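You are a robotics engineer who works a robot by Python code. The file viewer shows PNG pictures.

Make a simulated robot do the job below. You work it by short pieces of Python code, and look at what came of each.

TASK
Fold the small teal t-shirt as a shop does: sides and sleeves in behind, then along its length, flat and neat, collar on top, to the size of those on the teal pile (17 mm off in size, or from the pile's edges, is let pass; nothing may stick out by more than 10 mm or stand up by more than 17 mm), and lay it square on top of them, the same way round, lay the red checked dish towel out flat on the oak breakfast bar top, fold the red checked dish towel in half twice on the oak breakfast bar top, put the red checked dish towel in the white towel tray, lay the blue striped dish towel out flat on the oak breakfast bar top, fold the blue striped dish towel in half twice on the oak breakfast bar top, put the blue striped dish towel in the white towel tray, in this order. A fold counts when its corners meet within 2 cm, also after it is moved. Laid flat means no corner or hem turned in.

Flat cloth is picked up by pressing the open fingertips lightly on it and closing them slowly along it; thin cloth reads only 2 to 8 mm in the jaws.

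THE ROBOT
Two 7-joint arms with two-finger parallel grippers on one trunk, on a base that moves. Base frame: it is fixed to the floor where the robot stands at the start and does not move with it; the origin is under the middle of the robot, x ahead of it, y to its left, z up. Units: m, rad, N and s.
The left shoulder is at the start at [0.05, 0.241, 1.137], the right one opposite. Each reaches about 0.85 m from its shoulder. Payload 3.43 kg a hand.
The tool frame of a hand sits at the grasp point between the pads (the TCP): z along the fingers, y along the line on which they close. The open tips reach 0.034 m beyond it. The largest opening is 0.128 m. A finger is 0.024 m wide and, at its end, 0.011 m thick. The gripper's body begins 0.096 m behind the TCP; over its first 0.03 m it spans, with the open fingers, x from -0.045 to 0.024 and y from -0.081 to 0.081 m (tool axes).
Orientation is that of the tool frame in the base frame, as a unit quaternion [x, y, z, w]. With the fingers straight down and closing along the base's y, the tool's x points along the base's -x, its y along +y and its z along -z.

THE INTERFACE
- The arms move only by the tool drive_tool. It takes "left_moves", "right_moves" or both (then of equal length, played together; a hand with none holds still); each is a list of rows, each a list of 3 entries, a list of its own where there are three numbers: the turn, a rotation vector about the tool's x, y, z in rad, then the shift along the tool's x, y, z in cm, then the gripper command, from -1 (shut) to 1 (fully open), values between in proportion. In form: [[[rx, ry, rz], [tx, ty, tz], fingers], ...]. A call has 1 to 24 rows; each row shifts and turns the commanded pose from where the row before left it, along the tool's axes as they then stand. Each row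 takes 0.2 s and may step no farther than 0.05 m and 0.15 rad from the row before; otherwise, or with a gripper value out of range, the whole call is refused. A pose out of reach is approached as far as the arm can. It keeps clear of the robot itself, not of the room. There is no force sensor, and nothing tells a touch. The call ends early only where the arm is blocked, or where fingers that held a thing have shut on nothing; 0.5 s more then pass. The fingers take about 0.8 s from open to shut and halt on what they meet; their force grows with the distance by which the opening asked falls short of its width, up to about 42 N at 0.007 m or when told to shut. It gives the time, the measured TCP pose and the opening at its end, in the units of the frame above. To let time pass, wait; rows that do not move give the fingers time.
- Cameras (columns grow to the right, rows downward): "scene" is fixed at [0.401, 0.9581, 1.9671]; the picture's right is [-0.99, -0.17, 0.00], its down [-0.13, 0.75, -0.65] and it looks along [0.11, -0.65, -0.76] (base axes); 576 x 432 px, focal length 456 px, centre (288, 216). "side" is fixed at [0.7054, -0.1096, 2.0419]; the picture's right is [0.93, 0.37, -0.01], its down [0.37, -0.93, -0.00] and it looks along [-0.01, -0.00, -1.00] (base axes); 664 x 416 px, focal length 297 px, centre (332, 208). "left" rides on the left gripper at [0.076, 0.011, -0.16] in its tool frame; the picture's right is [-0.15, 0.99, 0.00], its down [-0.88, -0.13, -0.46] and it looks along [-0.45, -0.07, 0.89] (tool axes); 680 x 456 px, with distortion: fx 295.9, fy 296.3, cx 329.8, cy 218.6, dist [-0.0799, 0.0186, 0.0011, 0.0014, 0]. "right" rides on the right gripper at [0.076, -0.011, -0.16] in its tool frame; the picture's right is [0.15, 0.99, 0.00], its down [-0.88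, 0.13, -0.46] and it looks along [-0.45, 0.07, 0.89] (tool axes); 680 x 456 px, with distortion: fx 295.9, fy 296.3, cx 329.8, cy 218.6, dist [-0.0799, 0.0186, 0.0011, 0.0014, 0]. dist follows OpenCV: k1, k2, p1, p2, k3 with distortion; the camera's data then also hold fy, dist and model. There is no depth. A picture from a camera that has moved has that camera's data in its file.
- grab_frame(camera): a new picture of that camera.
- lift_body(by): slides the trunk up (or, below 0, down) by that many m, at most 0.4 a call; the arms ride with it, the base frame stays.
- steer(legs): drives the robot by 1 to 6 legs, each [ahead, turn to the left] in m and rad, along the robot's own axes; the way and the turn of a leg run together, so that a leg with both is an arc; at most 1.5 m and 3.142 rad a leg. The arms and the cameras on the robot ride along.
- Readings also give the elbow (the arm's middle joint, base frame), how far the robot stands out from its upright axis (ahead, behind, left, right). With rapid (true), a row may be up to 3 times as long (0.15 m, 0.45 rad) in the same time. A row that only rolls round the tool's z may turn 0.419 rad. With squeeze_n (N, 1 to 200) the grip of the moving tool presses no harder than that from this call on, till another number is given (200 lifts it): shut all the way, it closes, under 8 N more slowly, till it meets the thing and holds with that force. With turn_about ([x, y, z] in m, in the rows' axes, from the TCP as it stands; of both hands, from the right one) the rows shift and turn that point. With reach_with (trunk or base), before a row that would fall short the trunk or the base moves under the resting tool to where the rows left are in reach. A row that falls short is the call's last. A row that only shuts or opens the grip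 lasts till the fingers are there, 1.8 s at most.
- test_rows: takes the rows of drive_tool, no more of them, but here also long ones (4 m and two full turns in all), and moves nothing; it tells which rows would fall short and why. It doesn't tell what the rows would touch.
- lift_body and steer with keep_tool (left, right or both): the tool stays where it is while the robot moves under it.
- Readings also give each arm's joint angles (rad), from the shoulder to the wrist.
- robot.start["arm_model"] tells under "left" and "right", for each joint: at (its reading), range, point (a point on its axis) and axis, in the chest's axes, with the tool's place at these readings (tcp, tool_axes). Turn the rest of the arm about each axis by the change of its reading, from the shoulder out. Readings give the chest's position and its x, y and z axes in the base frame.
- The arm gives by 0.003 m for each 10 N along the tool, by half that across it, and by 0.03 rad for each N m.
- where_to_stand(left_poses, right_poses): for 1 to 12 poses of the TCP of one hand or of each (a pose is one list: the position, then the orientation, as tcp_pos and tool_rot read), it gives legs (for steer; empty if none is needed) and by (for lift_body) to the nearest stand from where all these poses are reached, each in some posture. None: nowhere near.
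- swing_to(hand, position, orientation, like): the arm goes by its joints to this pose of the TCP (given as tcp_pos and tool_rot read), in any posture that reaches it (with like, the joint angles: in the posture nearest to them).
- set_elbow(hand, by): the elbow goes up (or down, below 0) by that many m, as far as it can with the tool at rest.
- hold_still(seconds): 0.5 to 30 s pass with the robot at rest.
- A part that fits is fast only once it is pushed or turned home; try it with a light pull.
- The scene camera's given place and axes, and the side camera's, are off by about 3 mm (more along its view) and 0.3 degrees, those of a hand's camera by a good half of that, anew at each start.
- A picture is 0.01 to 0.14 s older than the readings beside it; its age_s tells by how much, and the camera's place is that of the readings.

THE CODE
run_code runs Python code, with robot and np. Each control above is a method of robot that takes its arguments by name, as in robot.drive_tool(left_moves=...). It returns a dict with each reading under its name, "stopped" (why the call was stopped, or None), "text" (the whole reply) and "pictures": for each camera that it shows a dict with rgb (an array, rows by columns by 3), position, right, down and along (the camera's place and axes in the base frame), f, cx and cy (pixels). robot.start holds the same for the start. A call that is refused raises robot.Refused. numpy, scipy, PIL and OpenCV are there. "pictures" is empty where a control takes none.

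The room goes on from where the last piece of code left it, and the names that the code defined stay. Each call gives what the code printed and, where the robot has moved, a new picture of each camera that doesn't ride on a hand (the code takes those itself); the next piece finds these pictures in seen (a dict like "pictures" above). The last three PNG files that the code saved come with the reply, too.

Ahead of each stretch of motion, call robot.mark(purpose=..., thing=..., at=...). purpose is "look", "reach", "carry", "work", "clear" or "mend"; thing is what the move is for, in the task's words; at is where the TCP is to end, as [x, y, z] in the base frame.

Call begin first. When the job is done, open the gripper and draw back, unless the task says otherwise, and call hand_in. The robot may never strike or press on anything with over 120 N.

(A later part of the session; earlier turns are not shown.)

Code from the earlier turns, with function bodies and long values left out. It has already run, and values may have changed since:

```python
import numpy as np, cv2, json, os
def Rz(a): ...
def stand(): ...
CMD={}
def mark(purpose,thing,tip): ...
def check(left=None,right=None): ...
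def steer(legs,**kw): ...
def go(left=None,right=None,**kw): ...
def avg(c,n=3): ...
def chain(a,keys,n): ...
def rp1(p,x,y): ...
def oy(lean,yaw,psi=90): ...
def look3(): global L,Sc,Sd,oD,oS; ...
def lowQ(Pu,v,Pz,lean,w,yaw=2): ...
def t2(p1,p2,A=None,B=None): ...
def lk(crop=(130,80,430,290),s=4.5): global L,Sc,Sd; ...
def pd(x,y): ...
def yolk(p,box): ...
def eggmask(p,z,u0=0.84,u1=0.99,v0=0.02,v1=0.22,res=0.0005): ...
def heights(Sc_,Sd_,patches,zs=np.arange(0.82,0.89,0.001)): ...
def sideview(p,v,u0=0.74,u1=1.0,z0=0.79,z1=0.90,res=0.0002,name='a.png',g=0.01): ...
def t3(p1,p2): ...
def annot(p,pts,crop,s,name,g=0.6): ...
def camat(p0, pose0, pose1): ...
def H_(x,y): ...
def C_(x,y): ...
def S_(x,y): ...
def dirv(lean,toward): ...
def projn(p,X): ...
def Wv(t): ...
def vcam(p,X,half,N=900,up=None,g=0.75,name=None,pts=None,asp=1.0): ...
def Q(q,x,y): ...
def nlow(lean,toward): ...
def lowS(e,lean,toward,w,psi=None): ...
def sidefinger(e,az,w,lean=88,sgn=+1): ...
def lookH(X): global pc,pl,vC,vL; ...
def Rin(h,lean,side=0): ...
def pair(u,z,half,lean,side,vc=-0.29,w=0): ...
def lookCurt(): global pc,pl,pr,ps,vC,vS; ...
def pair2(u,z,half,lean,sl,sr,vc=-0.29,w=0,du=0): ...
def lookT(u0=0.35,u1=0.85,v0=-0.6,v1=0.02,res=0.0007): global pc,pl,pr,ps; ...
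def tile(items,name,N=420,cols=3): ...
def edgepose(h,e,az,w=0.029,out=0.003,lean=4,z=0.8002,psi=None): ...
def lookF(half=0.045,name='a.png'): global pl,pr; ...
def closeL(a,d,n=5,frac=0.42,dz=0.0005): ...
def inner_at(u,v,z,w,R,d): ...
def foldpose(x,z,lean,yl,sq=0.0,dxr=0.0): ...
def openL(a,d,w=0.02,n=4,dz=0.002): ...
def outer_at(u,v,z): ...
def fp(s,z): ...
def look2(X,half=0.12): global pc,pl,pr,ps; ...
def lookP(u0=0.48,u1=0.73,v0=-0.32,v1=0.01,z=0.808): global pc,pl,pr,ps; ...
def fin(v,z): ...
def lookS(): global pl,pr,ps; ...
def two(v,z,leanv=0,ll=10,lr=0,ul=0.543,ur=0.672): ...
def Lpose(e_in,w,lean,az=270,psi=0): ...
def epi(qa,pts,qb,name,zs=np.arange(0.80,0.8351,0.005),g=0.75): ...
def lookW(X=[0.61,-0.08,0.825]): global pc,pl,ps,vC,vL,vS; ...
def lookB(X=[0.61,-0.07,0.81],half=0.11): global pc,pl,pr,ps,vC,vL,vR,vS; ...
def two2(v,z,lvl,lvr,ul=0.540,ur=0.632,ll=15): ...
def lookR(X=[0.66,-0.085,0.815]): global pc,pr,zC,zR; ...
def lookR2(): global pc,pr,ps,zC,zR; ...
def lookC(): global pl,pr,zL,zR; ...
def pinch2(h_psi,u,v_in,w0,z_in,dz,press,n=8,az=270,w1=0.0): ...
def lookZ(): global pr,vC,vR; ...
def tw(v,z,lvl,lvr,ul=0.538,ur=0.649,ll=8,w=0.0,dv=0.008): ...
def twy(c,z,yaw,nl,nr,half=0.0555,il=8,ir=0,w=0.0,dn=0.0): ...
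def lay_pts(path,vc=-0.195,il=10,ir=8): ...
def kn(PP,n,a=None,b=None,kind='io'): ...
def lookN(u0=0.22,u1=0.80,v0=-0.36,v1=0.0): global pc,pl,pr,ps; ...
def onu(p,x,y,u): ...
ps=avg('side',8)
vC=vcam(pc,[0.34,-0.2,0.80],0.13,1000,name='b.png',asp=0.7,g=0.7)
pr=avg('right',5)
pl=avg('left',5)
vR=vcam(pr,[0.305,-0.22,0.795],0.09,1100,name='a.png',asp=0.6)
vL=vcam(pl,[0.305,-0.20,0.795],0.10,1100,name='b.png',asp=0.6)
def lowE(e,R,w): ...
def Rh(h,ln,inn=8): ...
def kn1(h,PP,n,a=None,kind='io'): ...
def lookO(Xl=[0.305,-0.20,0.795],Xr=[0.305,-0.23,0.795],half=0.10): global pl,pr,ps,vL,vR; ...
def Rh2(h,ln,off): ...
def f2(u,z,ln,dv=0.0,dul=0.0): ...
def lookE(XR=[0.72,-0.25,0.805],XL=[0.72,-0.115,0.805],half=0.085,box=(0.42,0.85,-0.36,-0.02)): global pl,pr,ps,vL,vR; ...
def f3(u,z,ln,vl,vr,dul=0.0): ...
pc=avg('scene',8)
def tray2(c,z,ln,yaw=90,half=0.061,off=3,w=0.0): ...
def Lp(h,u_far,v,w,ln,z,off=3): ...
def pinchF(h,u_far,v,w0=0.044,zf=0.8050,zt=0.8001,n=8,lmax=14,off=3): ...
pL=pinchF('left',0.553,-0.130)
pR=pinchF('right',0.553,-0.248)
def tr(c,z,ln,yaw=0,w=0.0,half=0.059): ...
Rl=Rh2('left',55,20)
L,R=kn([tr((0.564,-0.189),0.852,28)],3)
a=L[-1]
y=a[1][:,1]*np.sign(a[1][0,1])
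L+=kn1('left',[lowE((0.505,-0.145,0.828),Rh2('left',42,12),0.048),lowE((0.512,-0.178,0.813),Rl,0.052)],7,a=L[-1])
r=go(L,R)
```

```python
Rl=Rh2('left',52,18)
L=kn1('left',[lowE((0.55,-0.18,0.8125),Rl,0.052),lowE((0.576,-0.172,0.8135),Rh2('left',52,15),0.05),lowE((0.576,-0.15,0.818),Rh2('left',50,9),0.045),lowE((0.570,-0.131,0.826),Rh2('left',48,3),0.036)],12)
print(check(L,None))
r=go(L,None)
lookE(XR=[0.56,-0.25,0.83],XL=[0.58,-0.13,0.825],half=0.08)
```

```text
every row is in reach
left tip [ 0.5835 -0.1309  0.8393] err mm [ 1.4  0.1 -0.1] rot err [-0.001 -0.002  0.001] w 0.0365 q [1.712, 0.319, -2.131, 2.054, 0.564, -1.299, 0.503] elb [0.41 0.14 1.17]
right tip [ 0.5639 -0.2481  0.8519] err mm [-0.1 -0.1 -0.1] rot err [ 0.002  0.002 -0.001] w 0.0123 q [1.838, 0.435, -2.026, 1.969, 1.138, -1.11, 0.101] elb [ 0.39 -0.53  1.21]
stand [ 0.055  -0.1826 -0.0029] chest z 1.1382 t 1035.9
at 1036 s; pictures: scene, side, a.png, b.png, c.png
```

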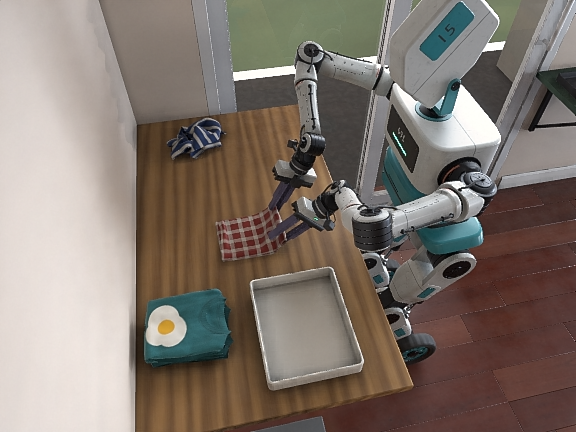

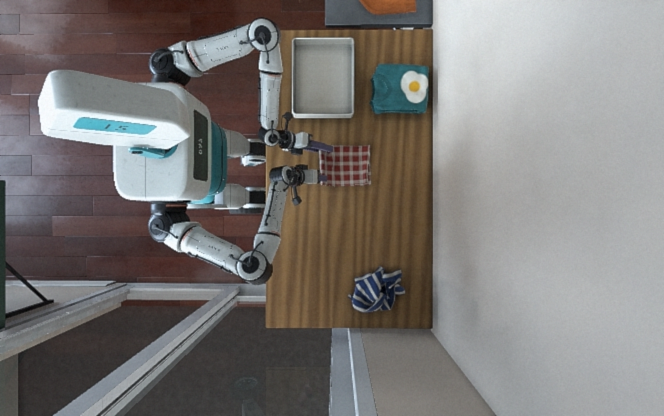

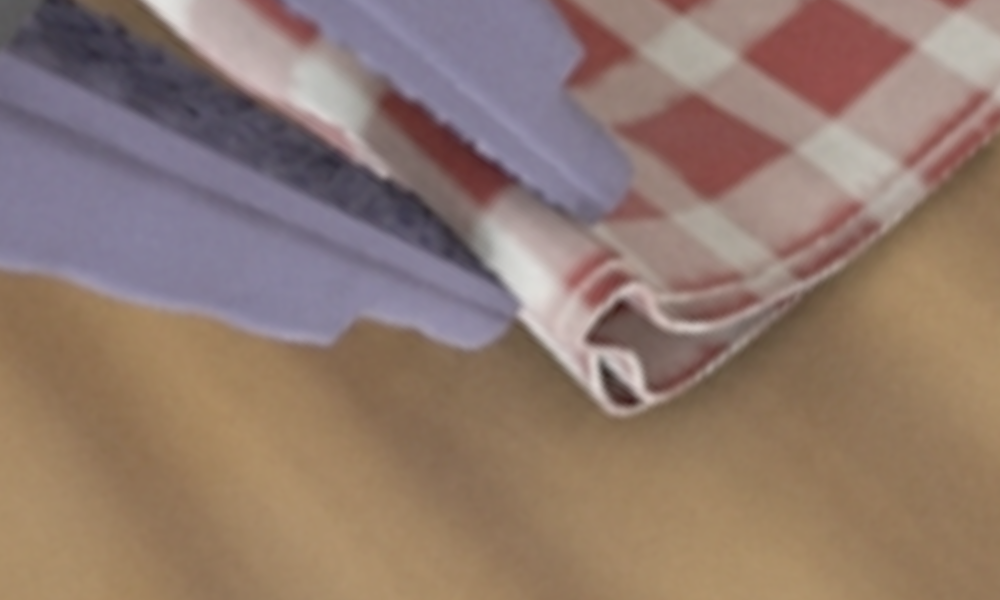

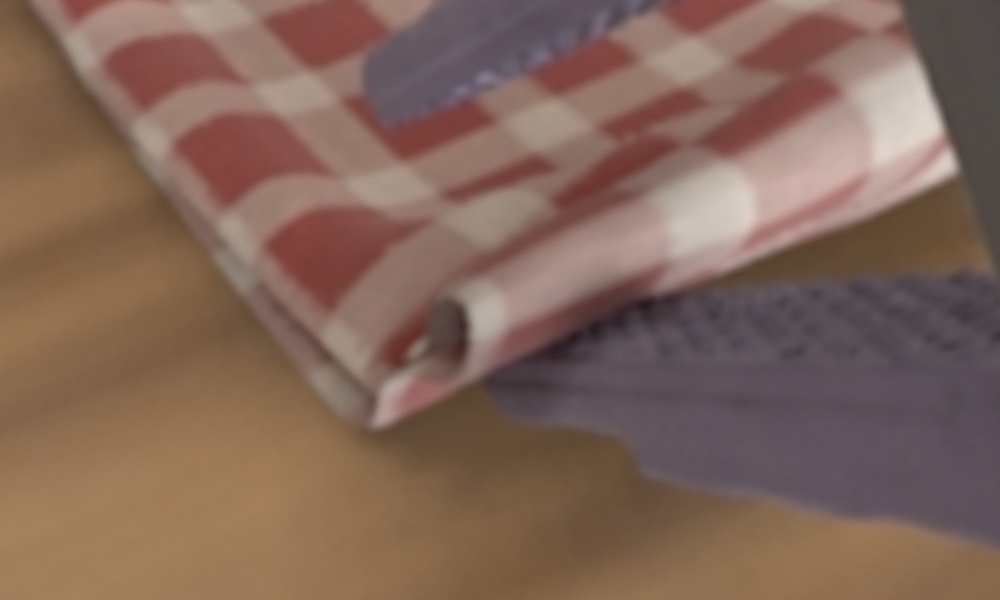

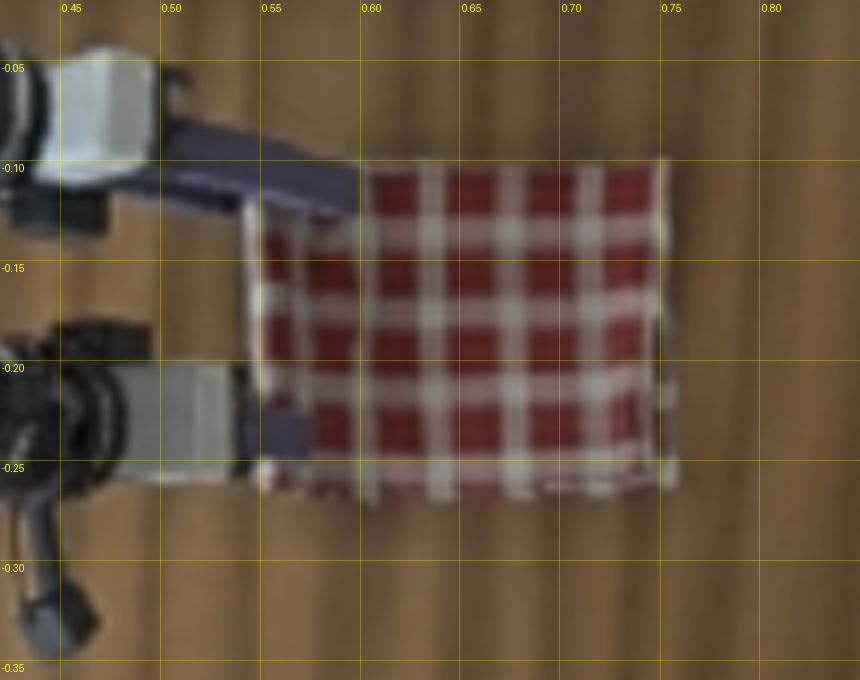

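```python
Rl=Rh2('left',48,3)
L=kn1('left',[lowE((0.5675,-0.131,0.829),Rl,0.018),lowE((0.566,-0.131,0.830),Rl,0.0)],5);L+=[L[-1]]
r=go(L,None);wl=r['left_gripper_width'];print(wl)
lookE(XR=[0.56,-0.25,0.83],XL=[0.58,-0.13,0.825],half=0.08)
```

```text
left tip [ 0.5662 -0.1311  0.8304] err mm [ 0.2 -0.1  0.4] rot err [-0.003 -0.003 -0.006] w 0.0044 q [1.684, 0.316, -2.143, 2.098, 0.524, -1.34, 0.541] elb [0.41 0.14 1.16]
right tip [ 0.5637 -0.248   0.8519] err mm [-0.3  0.  -0.1] rot err [ 0.002  0.002 -0.001] w 0.0123 q [1.838, 0.435, -2.026, 1.969, 1.14, -1.11, 0.101] elb [ 0.39 -0.53  1.21]
stand [ 0.055  -0.1826 -0.0029] chest z 1.1382 t 1037.1
0.0044
at 1037 s; pictures: scene, side, a.png, b.png, c.png
```

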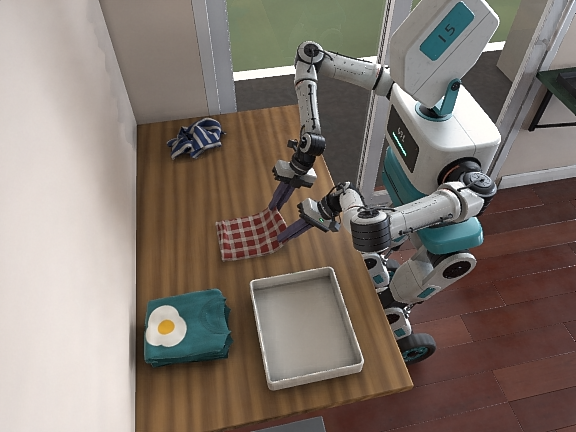

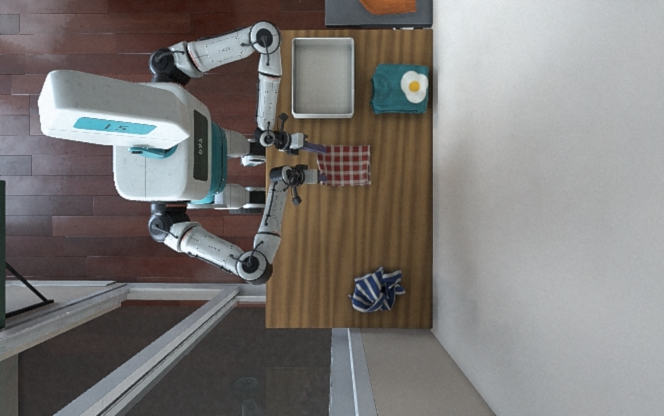

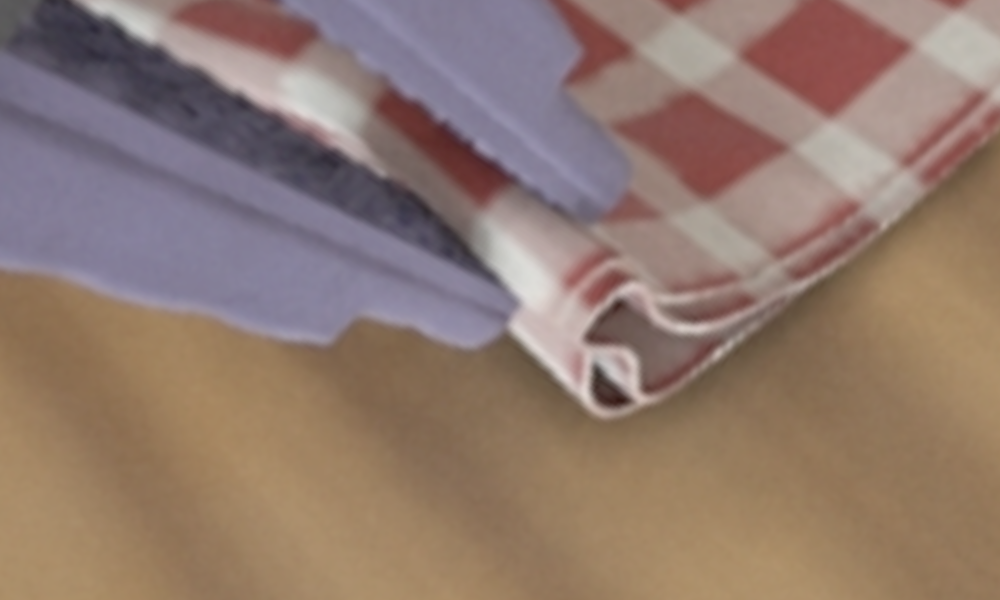

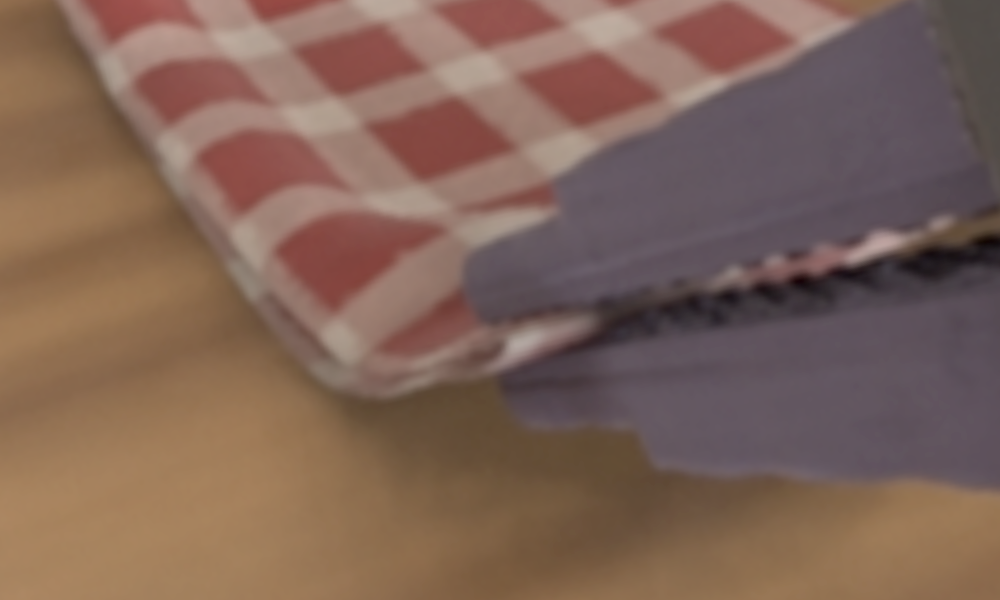

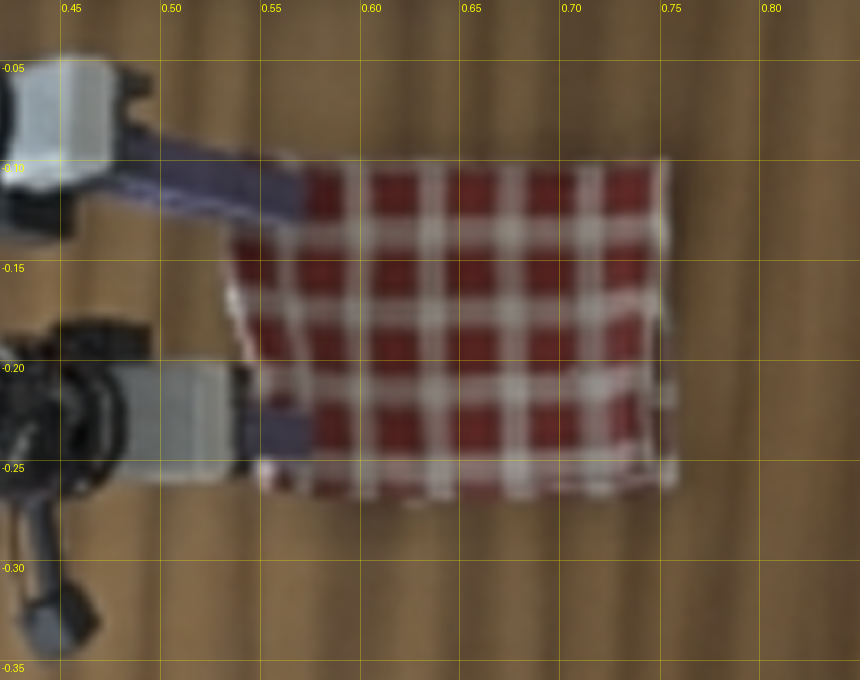

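```python
L=kn1('left',[lowE((0.572,-0.131,0.852),Rh2('left',40,5),0.0)],3)
a=CMD['right'];y=a[1][:,1]*np.sign(a[1][0,1])
R=[a,a,(a[0]-y*0.004,a[1],0.02),(a[0]-y*0.014-a[1][:,2]*0.008,a[1],0.04)]
Rr=Rh2('right',55,20)
R+=kn1('right',[lowE((0.505,-0.235,0.828),Rh2('right',42,12),0.048),lowE((0.514,-0.203,0.813),Rr,0.052)],7,a=R[-1])
print(check(L,R))
r=go(L,R)
lookE(XR=[0.56,-0.22,0.82],XL=[0.57,-0.14,0.83],half=0.08)
```

```text
every row is in reach
left tip [ 0.5728 -0.1313  0.8519] err mm [ 0.8 -0.3 -0.1] rot err [ 0.001 -0.003  0.004] w 0.0044 q [1.789, 0.379, -2.077, 2.061, 0.782, -1.183, 0.372] elb [0.4  0.16 1.19]
right tip [ 0.5283 -0.2024  0.8343] err mm [-0.6  0.6  0. ] rot err [ 0.004 -0.    -0.003] w 0.0513 q [1.552, 0.485, -2.199, 2.265, 0.031, -1.253, 0.595] elb [ 0.39 -0.55  1.12]
stand [ 0.055  -0.1826 -0.0029] chest z 1.1384 t 1039.9
at 1040 s; pictures: scene, side, a.png, b.png, c.png
```

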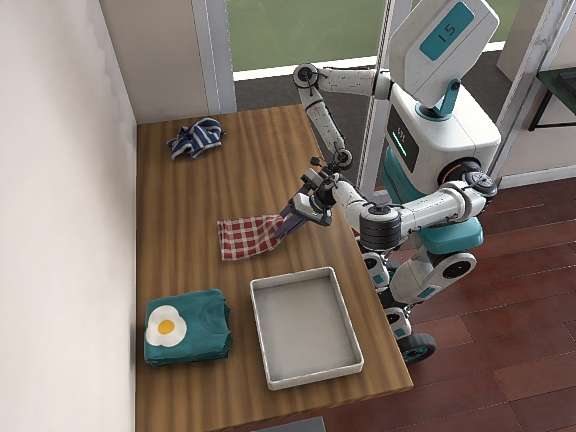

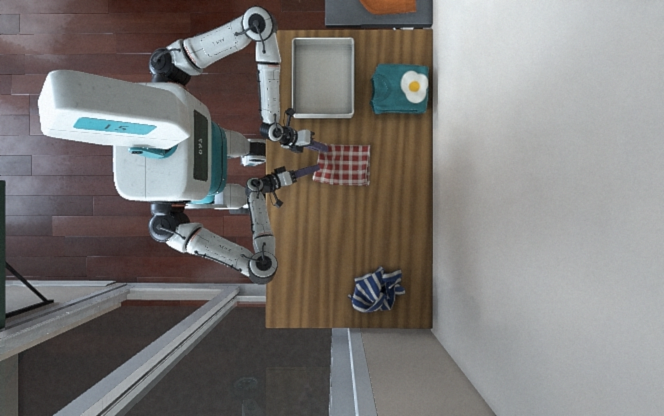

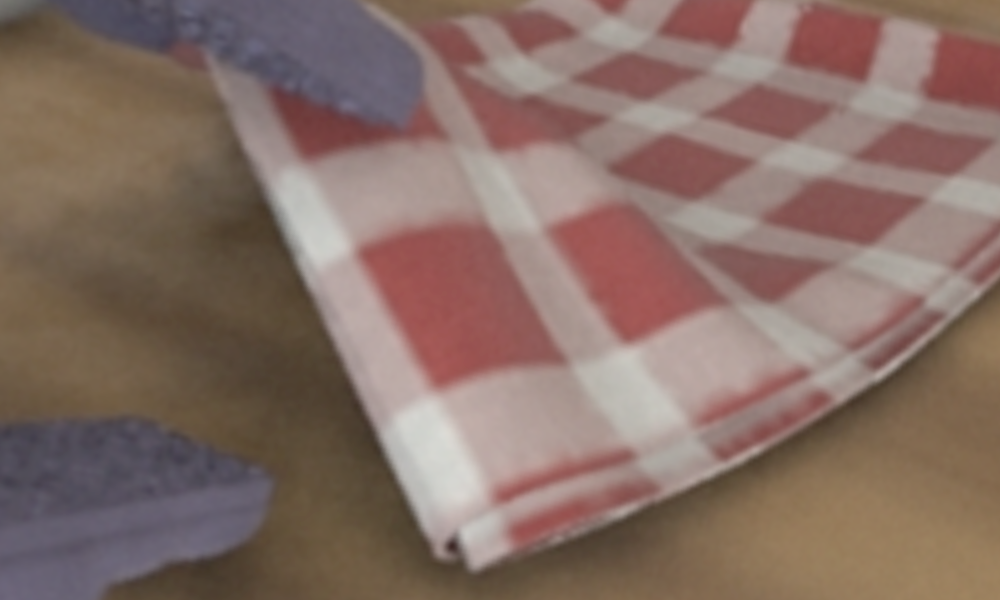

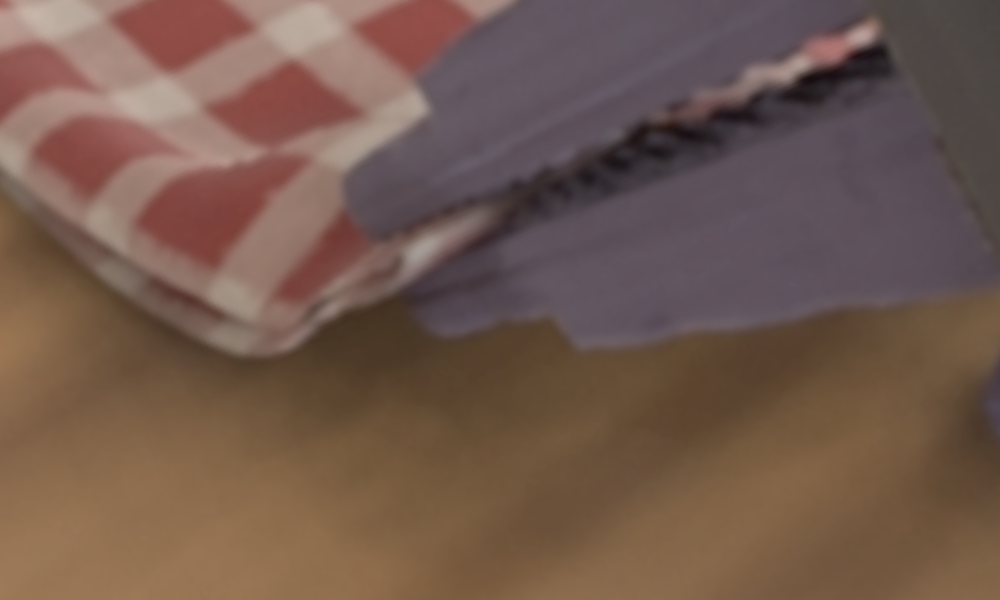

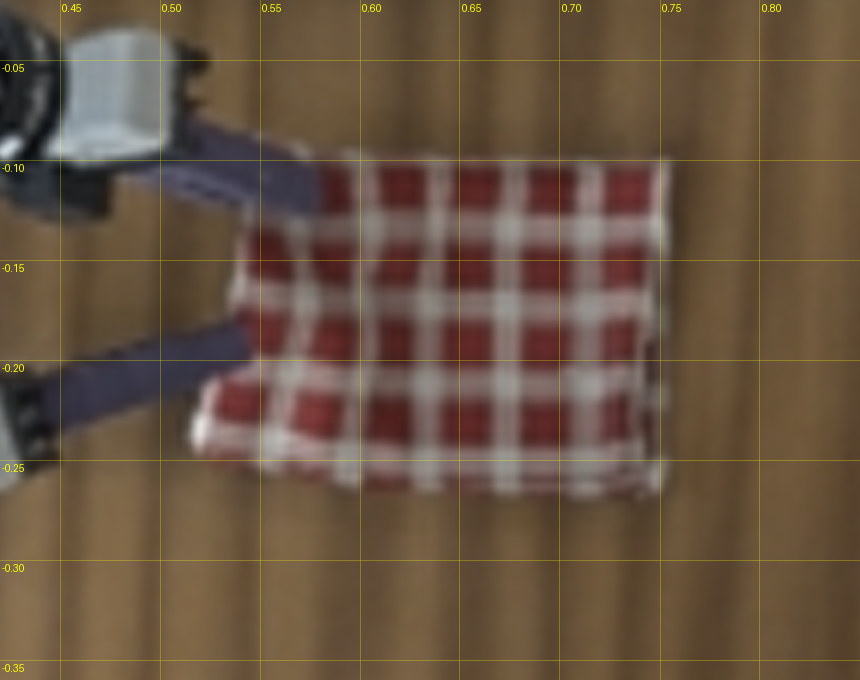

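```python
R=kn1('right',[lowE((0.532,-0.205,0.814),Rr,0.07),lowE((0.556,-0.208,0.819),Rh2('right',53,17),0.066),lowE((0.563,-0.228,0.833),Rh2('right',47,10),0.052),lowE((0.567,-0.243,0.846),Rh2('right',42,5),0.036)],12)
print(check(None,R))
r=go(None,R)
lookE(XR=[0.58,-0.25,0.835],XL=[0.57,-0.14,0.83],half=0.08)
```

```text
every row is in reach
left tip [ 0.5728 -0.1313  0.8518] err mm [ 0.8 -0.3 -0.2] rot err [ 0.001 -0.003  0.004] w 0.0044 q [1.792, 0.38, -2.075, 2.063, 0.785, -1.183, 0.37] elb [0.4  0.16 1.19]
right tip [ 0.58   -0.2423  0.8586] err mm [-0.4  0.7  0.6] rot err [ 0.005  0.002 -0.   ] w 0.0363 q [1.817, 0.424, -2.103, 2.086, 0.747, -1.155, 0.372] elb [ 0.39 -0.53  1.2 ]
stand [ 0.055  -0.1826 -0.0029] chest z 1.137 t 1042.6
at 1043 s; pictures: scene, side, a.png, b.png, c.png
```

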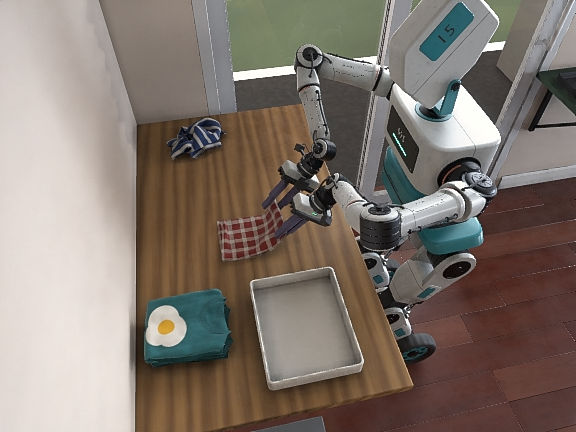

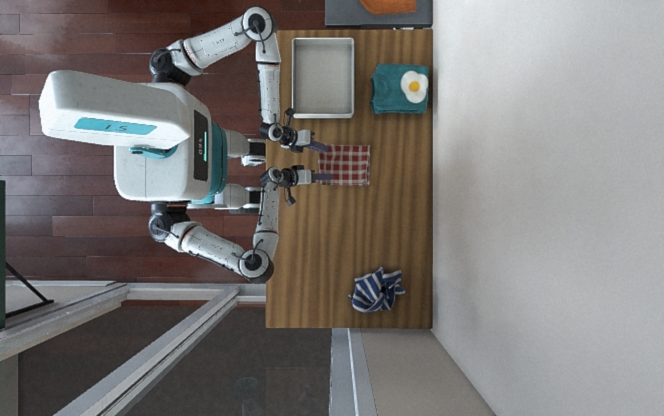

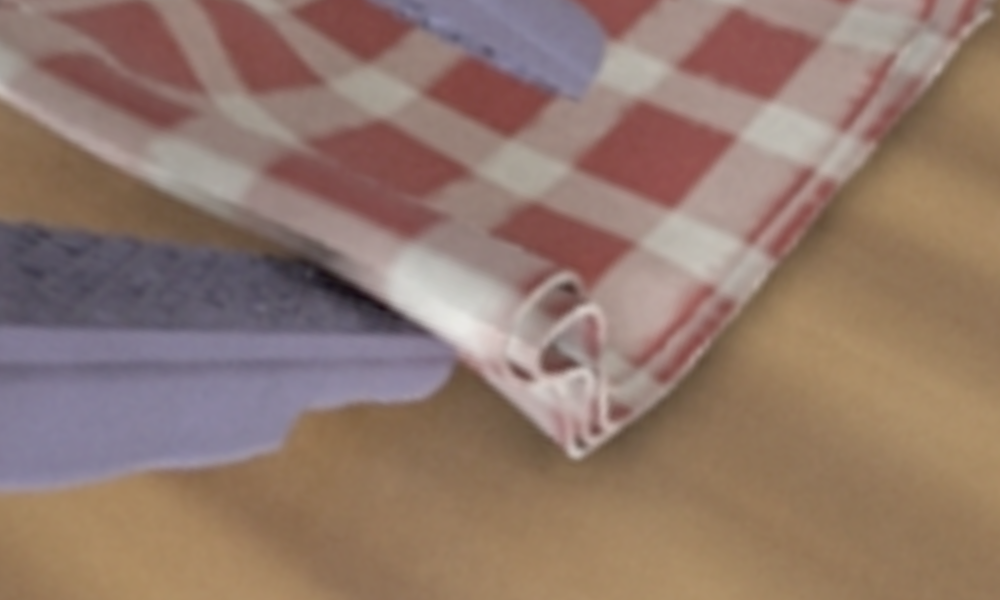

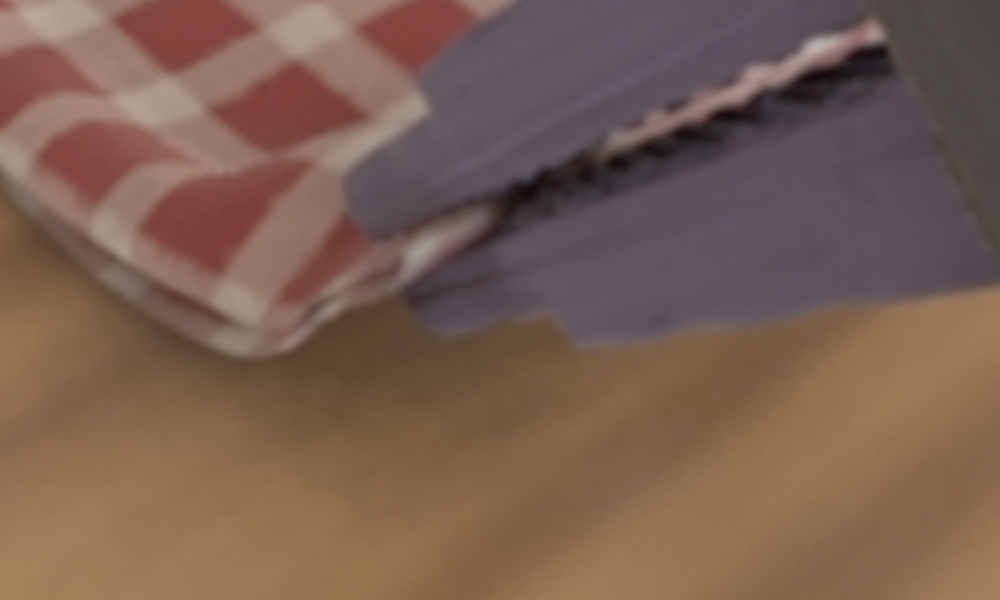

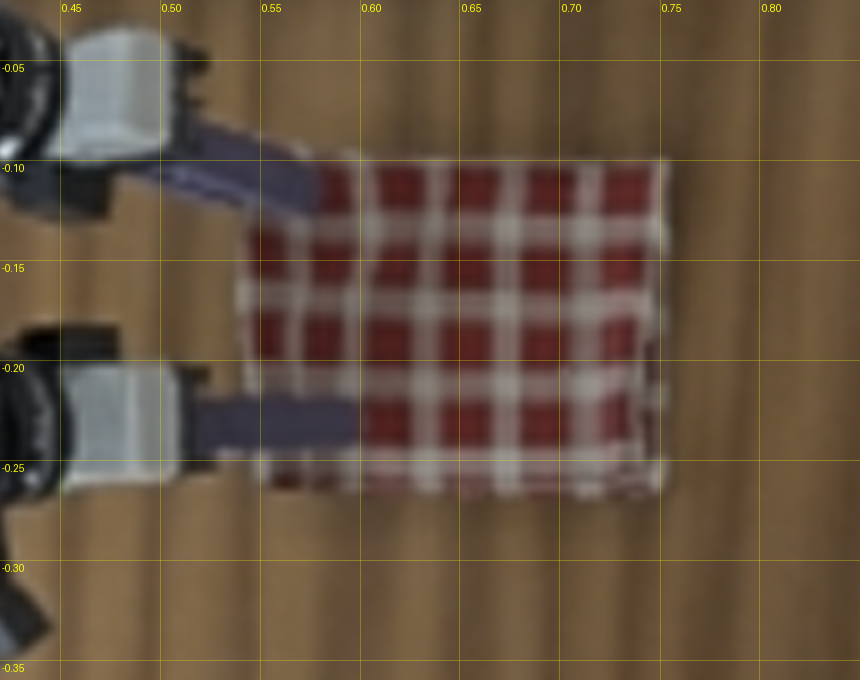

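```python
R=kn1('right',[lowE((0.551,-0.245,0.836),Rh2('right',52,5),0.036)],4)
r=go(None,R)
lookE(XR=[0.57,-0.25,0.83],XL=[0.57,-0.14,0.83],half=0.07)
```

```text
left tip [ 0.5728 -0.1312  0.8518] err mm [ 0.8 -0.2 -0.2] rot err [ 0.001 -0.003  0.004] w 0.0044 q [1.792, 0.38, -2.075, 2.063, 0.787, -1.183, 0.37] elb [0.4  0.16 1.19]
right tip [ 0.562  -0.2448  0.8503] err mm [-0.1  0.2  0.1] rot err [-0.     0.001 -0.004] w 0.0363 q [1.721, 0.384, -2.175, 2.199, 0.426, -1.365, 0.572] elb [ 0.4  -0.52  1.17]
stand [ 0.055  -0.1826 -0.0029] chest z 1.137 t 1043.8
at 1044 s; pictures: scene, side, a.png, b.png, c.png
```

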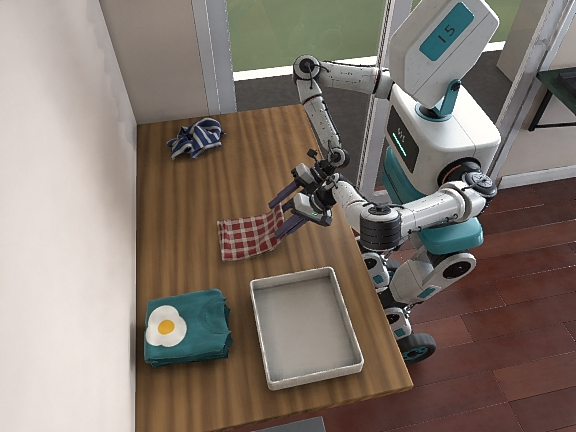

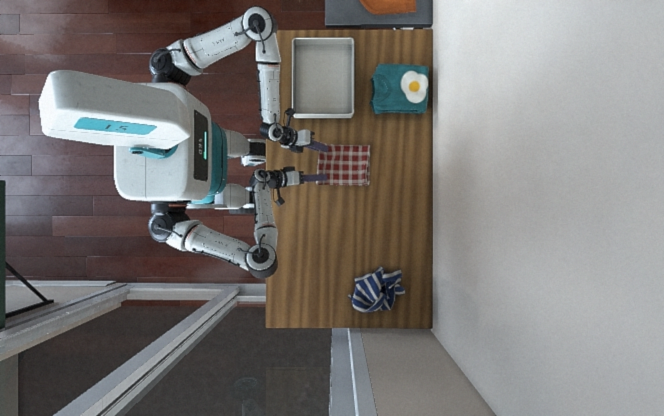

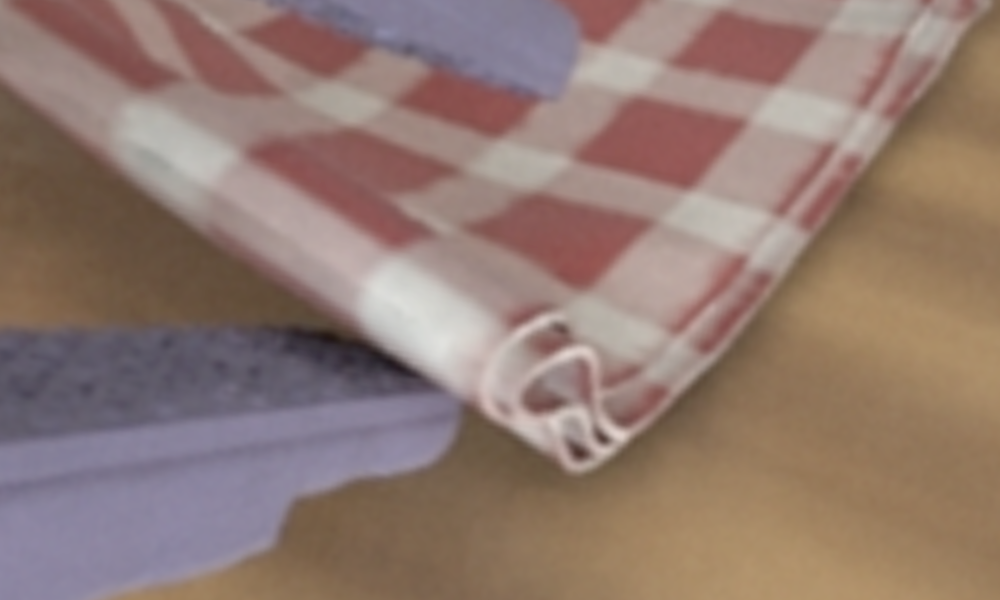

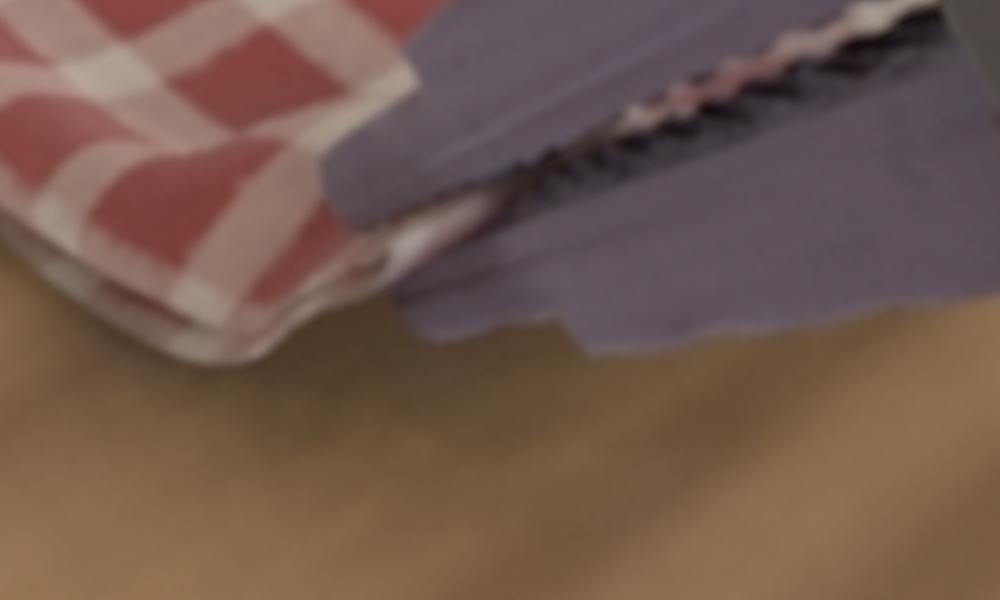

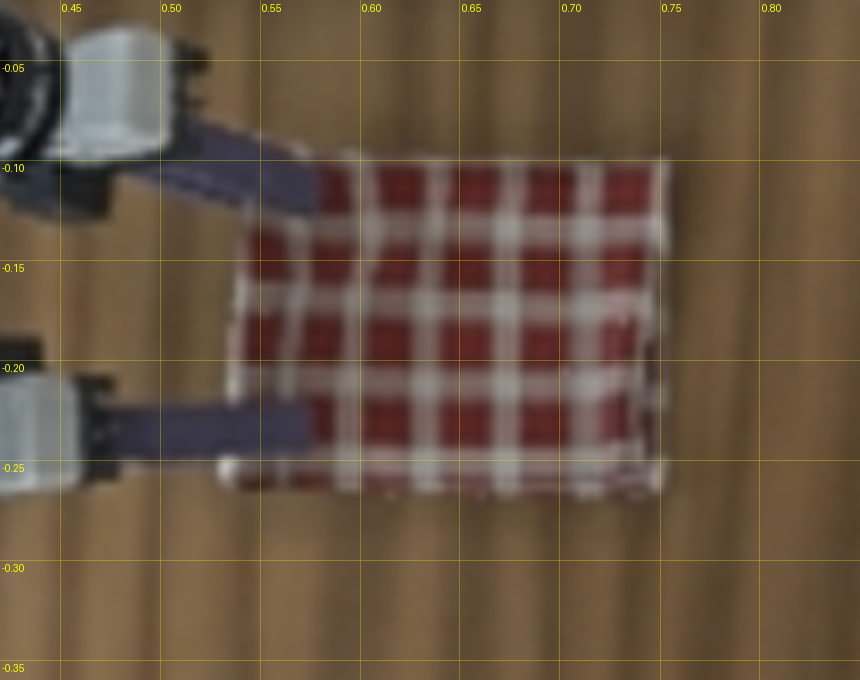

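```python
Rr=Rh2('right',52,5)
R=kn1('right',[lowE((0.554,-0.245,0.835),Rr,0.018),lowE((0.555,-0.245,0.835),Rr,0.0)],5);R+=[R[-1]]
r=go(None,R)
lookE(XR=[0.57,-0.25,0.83],XL=[0.57,-0.14,0.83],half=0.07)
vF=vcam(pr,[0.735,-0.255,0.805],0.05,1000,name='b.png',asp=0.6)
```

```text
left tip [ 0.5724 -0.1319  0.8516] err mm [ 0.4 -0.9 -0.4] rot err [ 0.004 -0.004  0.002] w 0.0044 q [1.791, 0.377, -2.075, 2.061, 0.785, -1.183, 0.37] elb [0.4  0.16 1.19]
right tip [ 0.5546 -0.2435  0.8357] err mm [-0.4  1.5  0.7] rot err [ 0.004 -0.     0.   ] w 0.0047 q [1.686, 0.365, -2.206, 2.197, 0.377, -1.382, 0.613] elb [ 0.4  -0.52  1.16]
stand [ 0.055  -0.1826 -0.0029] chest z 1.1373 t 1045.5
at 1046 s; pictures: scene, side, a.png, c.png, b.png
```

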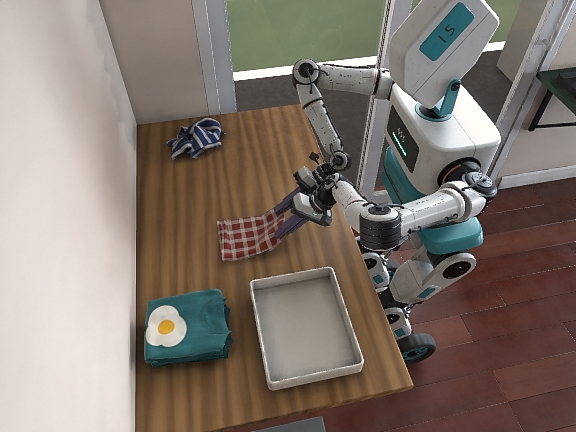

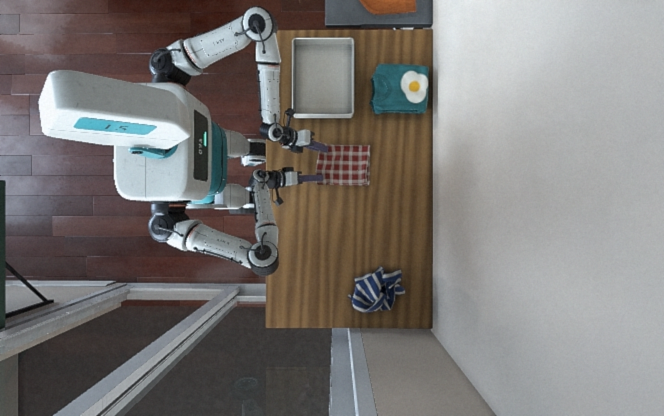

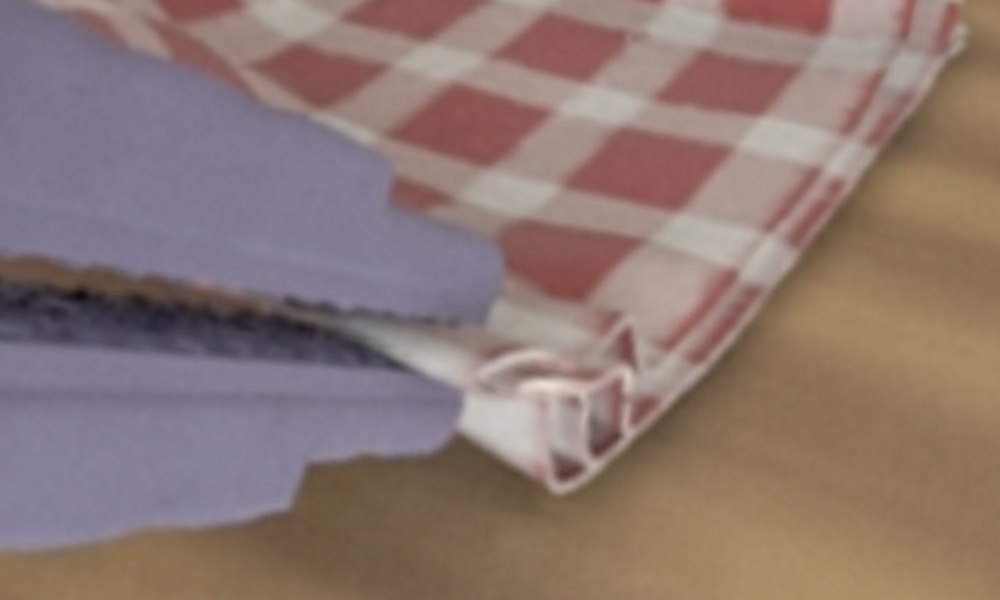

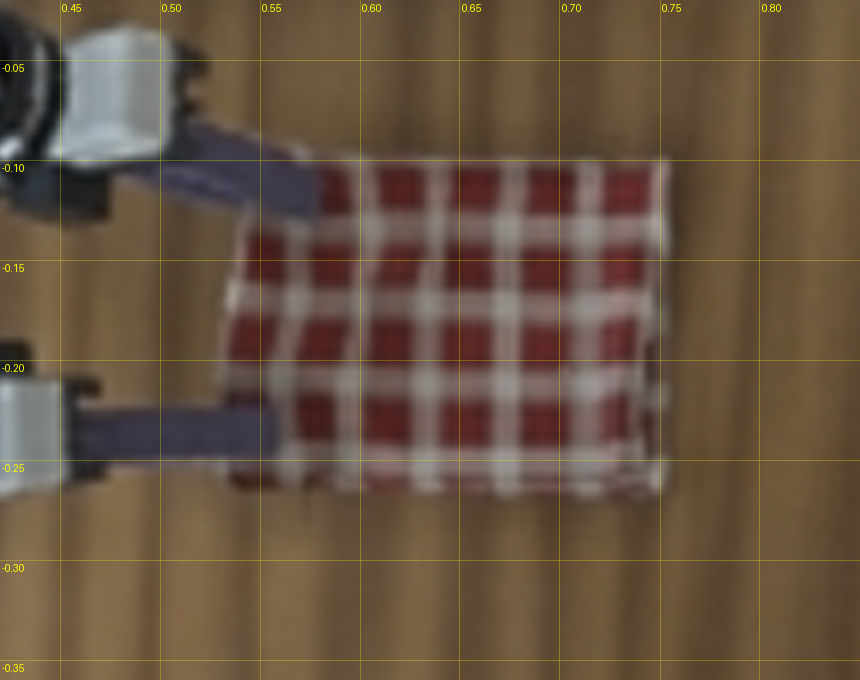

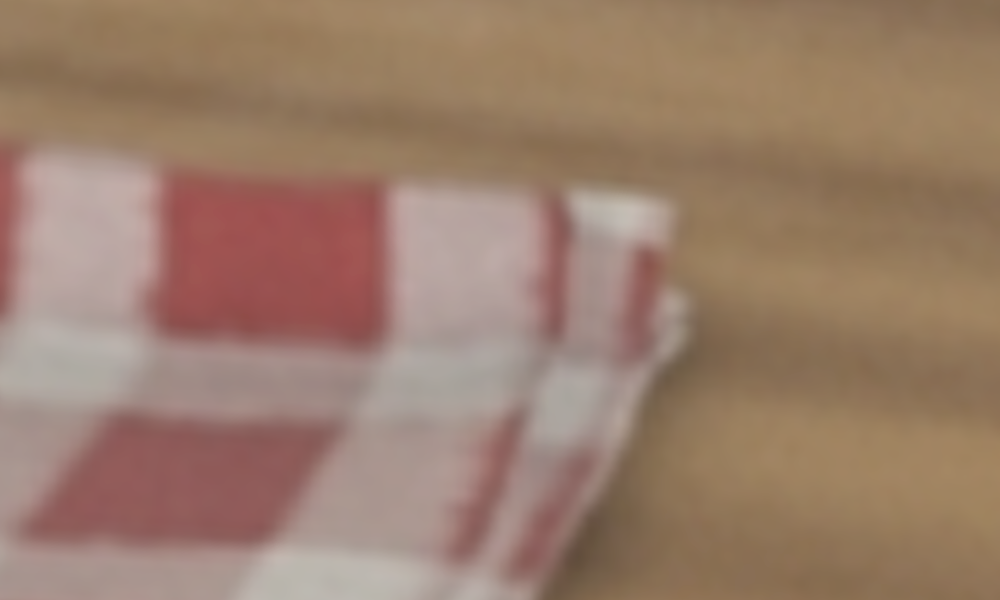

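```python
def tr(c,z,ln,yaw=0,w=0.0,half=0.0565,ds=0.008,ex=90,off=5):
    """ex: angle (deg) below the level at which the cloth leaves the jaws; the right hand sits ds further up the cloth"""
    P_=tray2(c,z,ln,yaw,half,off,w)
    d=Rz(np.radians(yaw))@np.array([np.cos(np.radians(ex)),0,-np.sin(np.radians(ex))])
    return [(P_[0][0]+d*ds/2,P_[0][1],w),(P_[1][0]-d*ds/2,P_[1][1],w)]
mark('carry','red checked dish towel',(0.62,0.08,0.815))
PP=[tr((0.60,-0.187),0.905,42,ex=70),tr((0.645,-0.187),0.985,42),tr((0.65,-0.18),1.05,46,8),tr((0.64,-0.165),1.085,50,25)]
L,R=kn(PP,16)
print(check(L,R))
r=go(L,R)
def lookH(X,half=0.15):
    global pl,pr,pc,ps,vL,vR,vC
    pl=avg('left',4);pr=avg('right',4);pc=avg('scene',8);ps=avg('side',5)
    vR=vcam(pr,X,half*0.6,900,name='a.png',asp=0.7);vL=vcam(pl,X,half*0.6,900,name='b.png',asp=0.7)
    vC=vcam(pc,np.array(X)+[0,0,0.06],half*1.2,900,name='c.png',asp=0.9,g=0.7)
lookH([0.64,-0.165,0.90])
```

```text
every row is in reach
left tip [ 0.6165 -0.1131  1.0817] err mm [0.4 0.7 0.7] rot err [ 0.    -0.004  0.005] w 0.0042 q [2.197, 0.215, -1.864, 1.796, 1.292, -1.548, 0.37] elb [0.36 0.11 1.32]
right tip [ 0.6637 -0.2167  1.0892] err mm [-0.2 -0.5  0.2] rot err [ 0.007  0.002 -0.003] w 0.0047 q [2.087, 0.623, -1.834, 1.798, 1.4, -0.826, -0.688] elb [ 0.34 -0.59  1.26]
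stand [ 0.055  -0.1826 -0.0029] chest z 1.1399 t 1049.4
at 1052 s; pictures: scene, side, a.png, b.png, c.png
```

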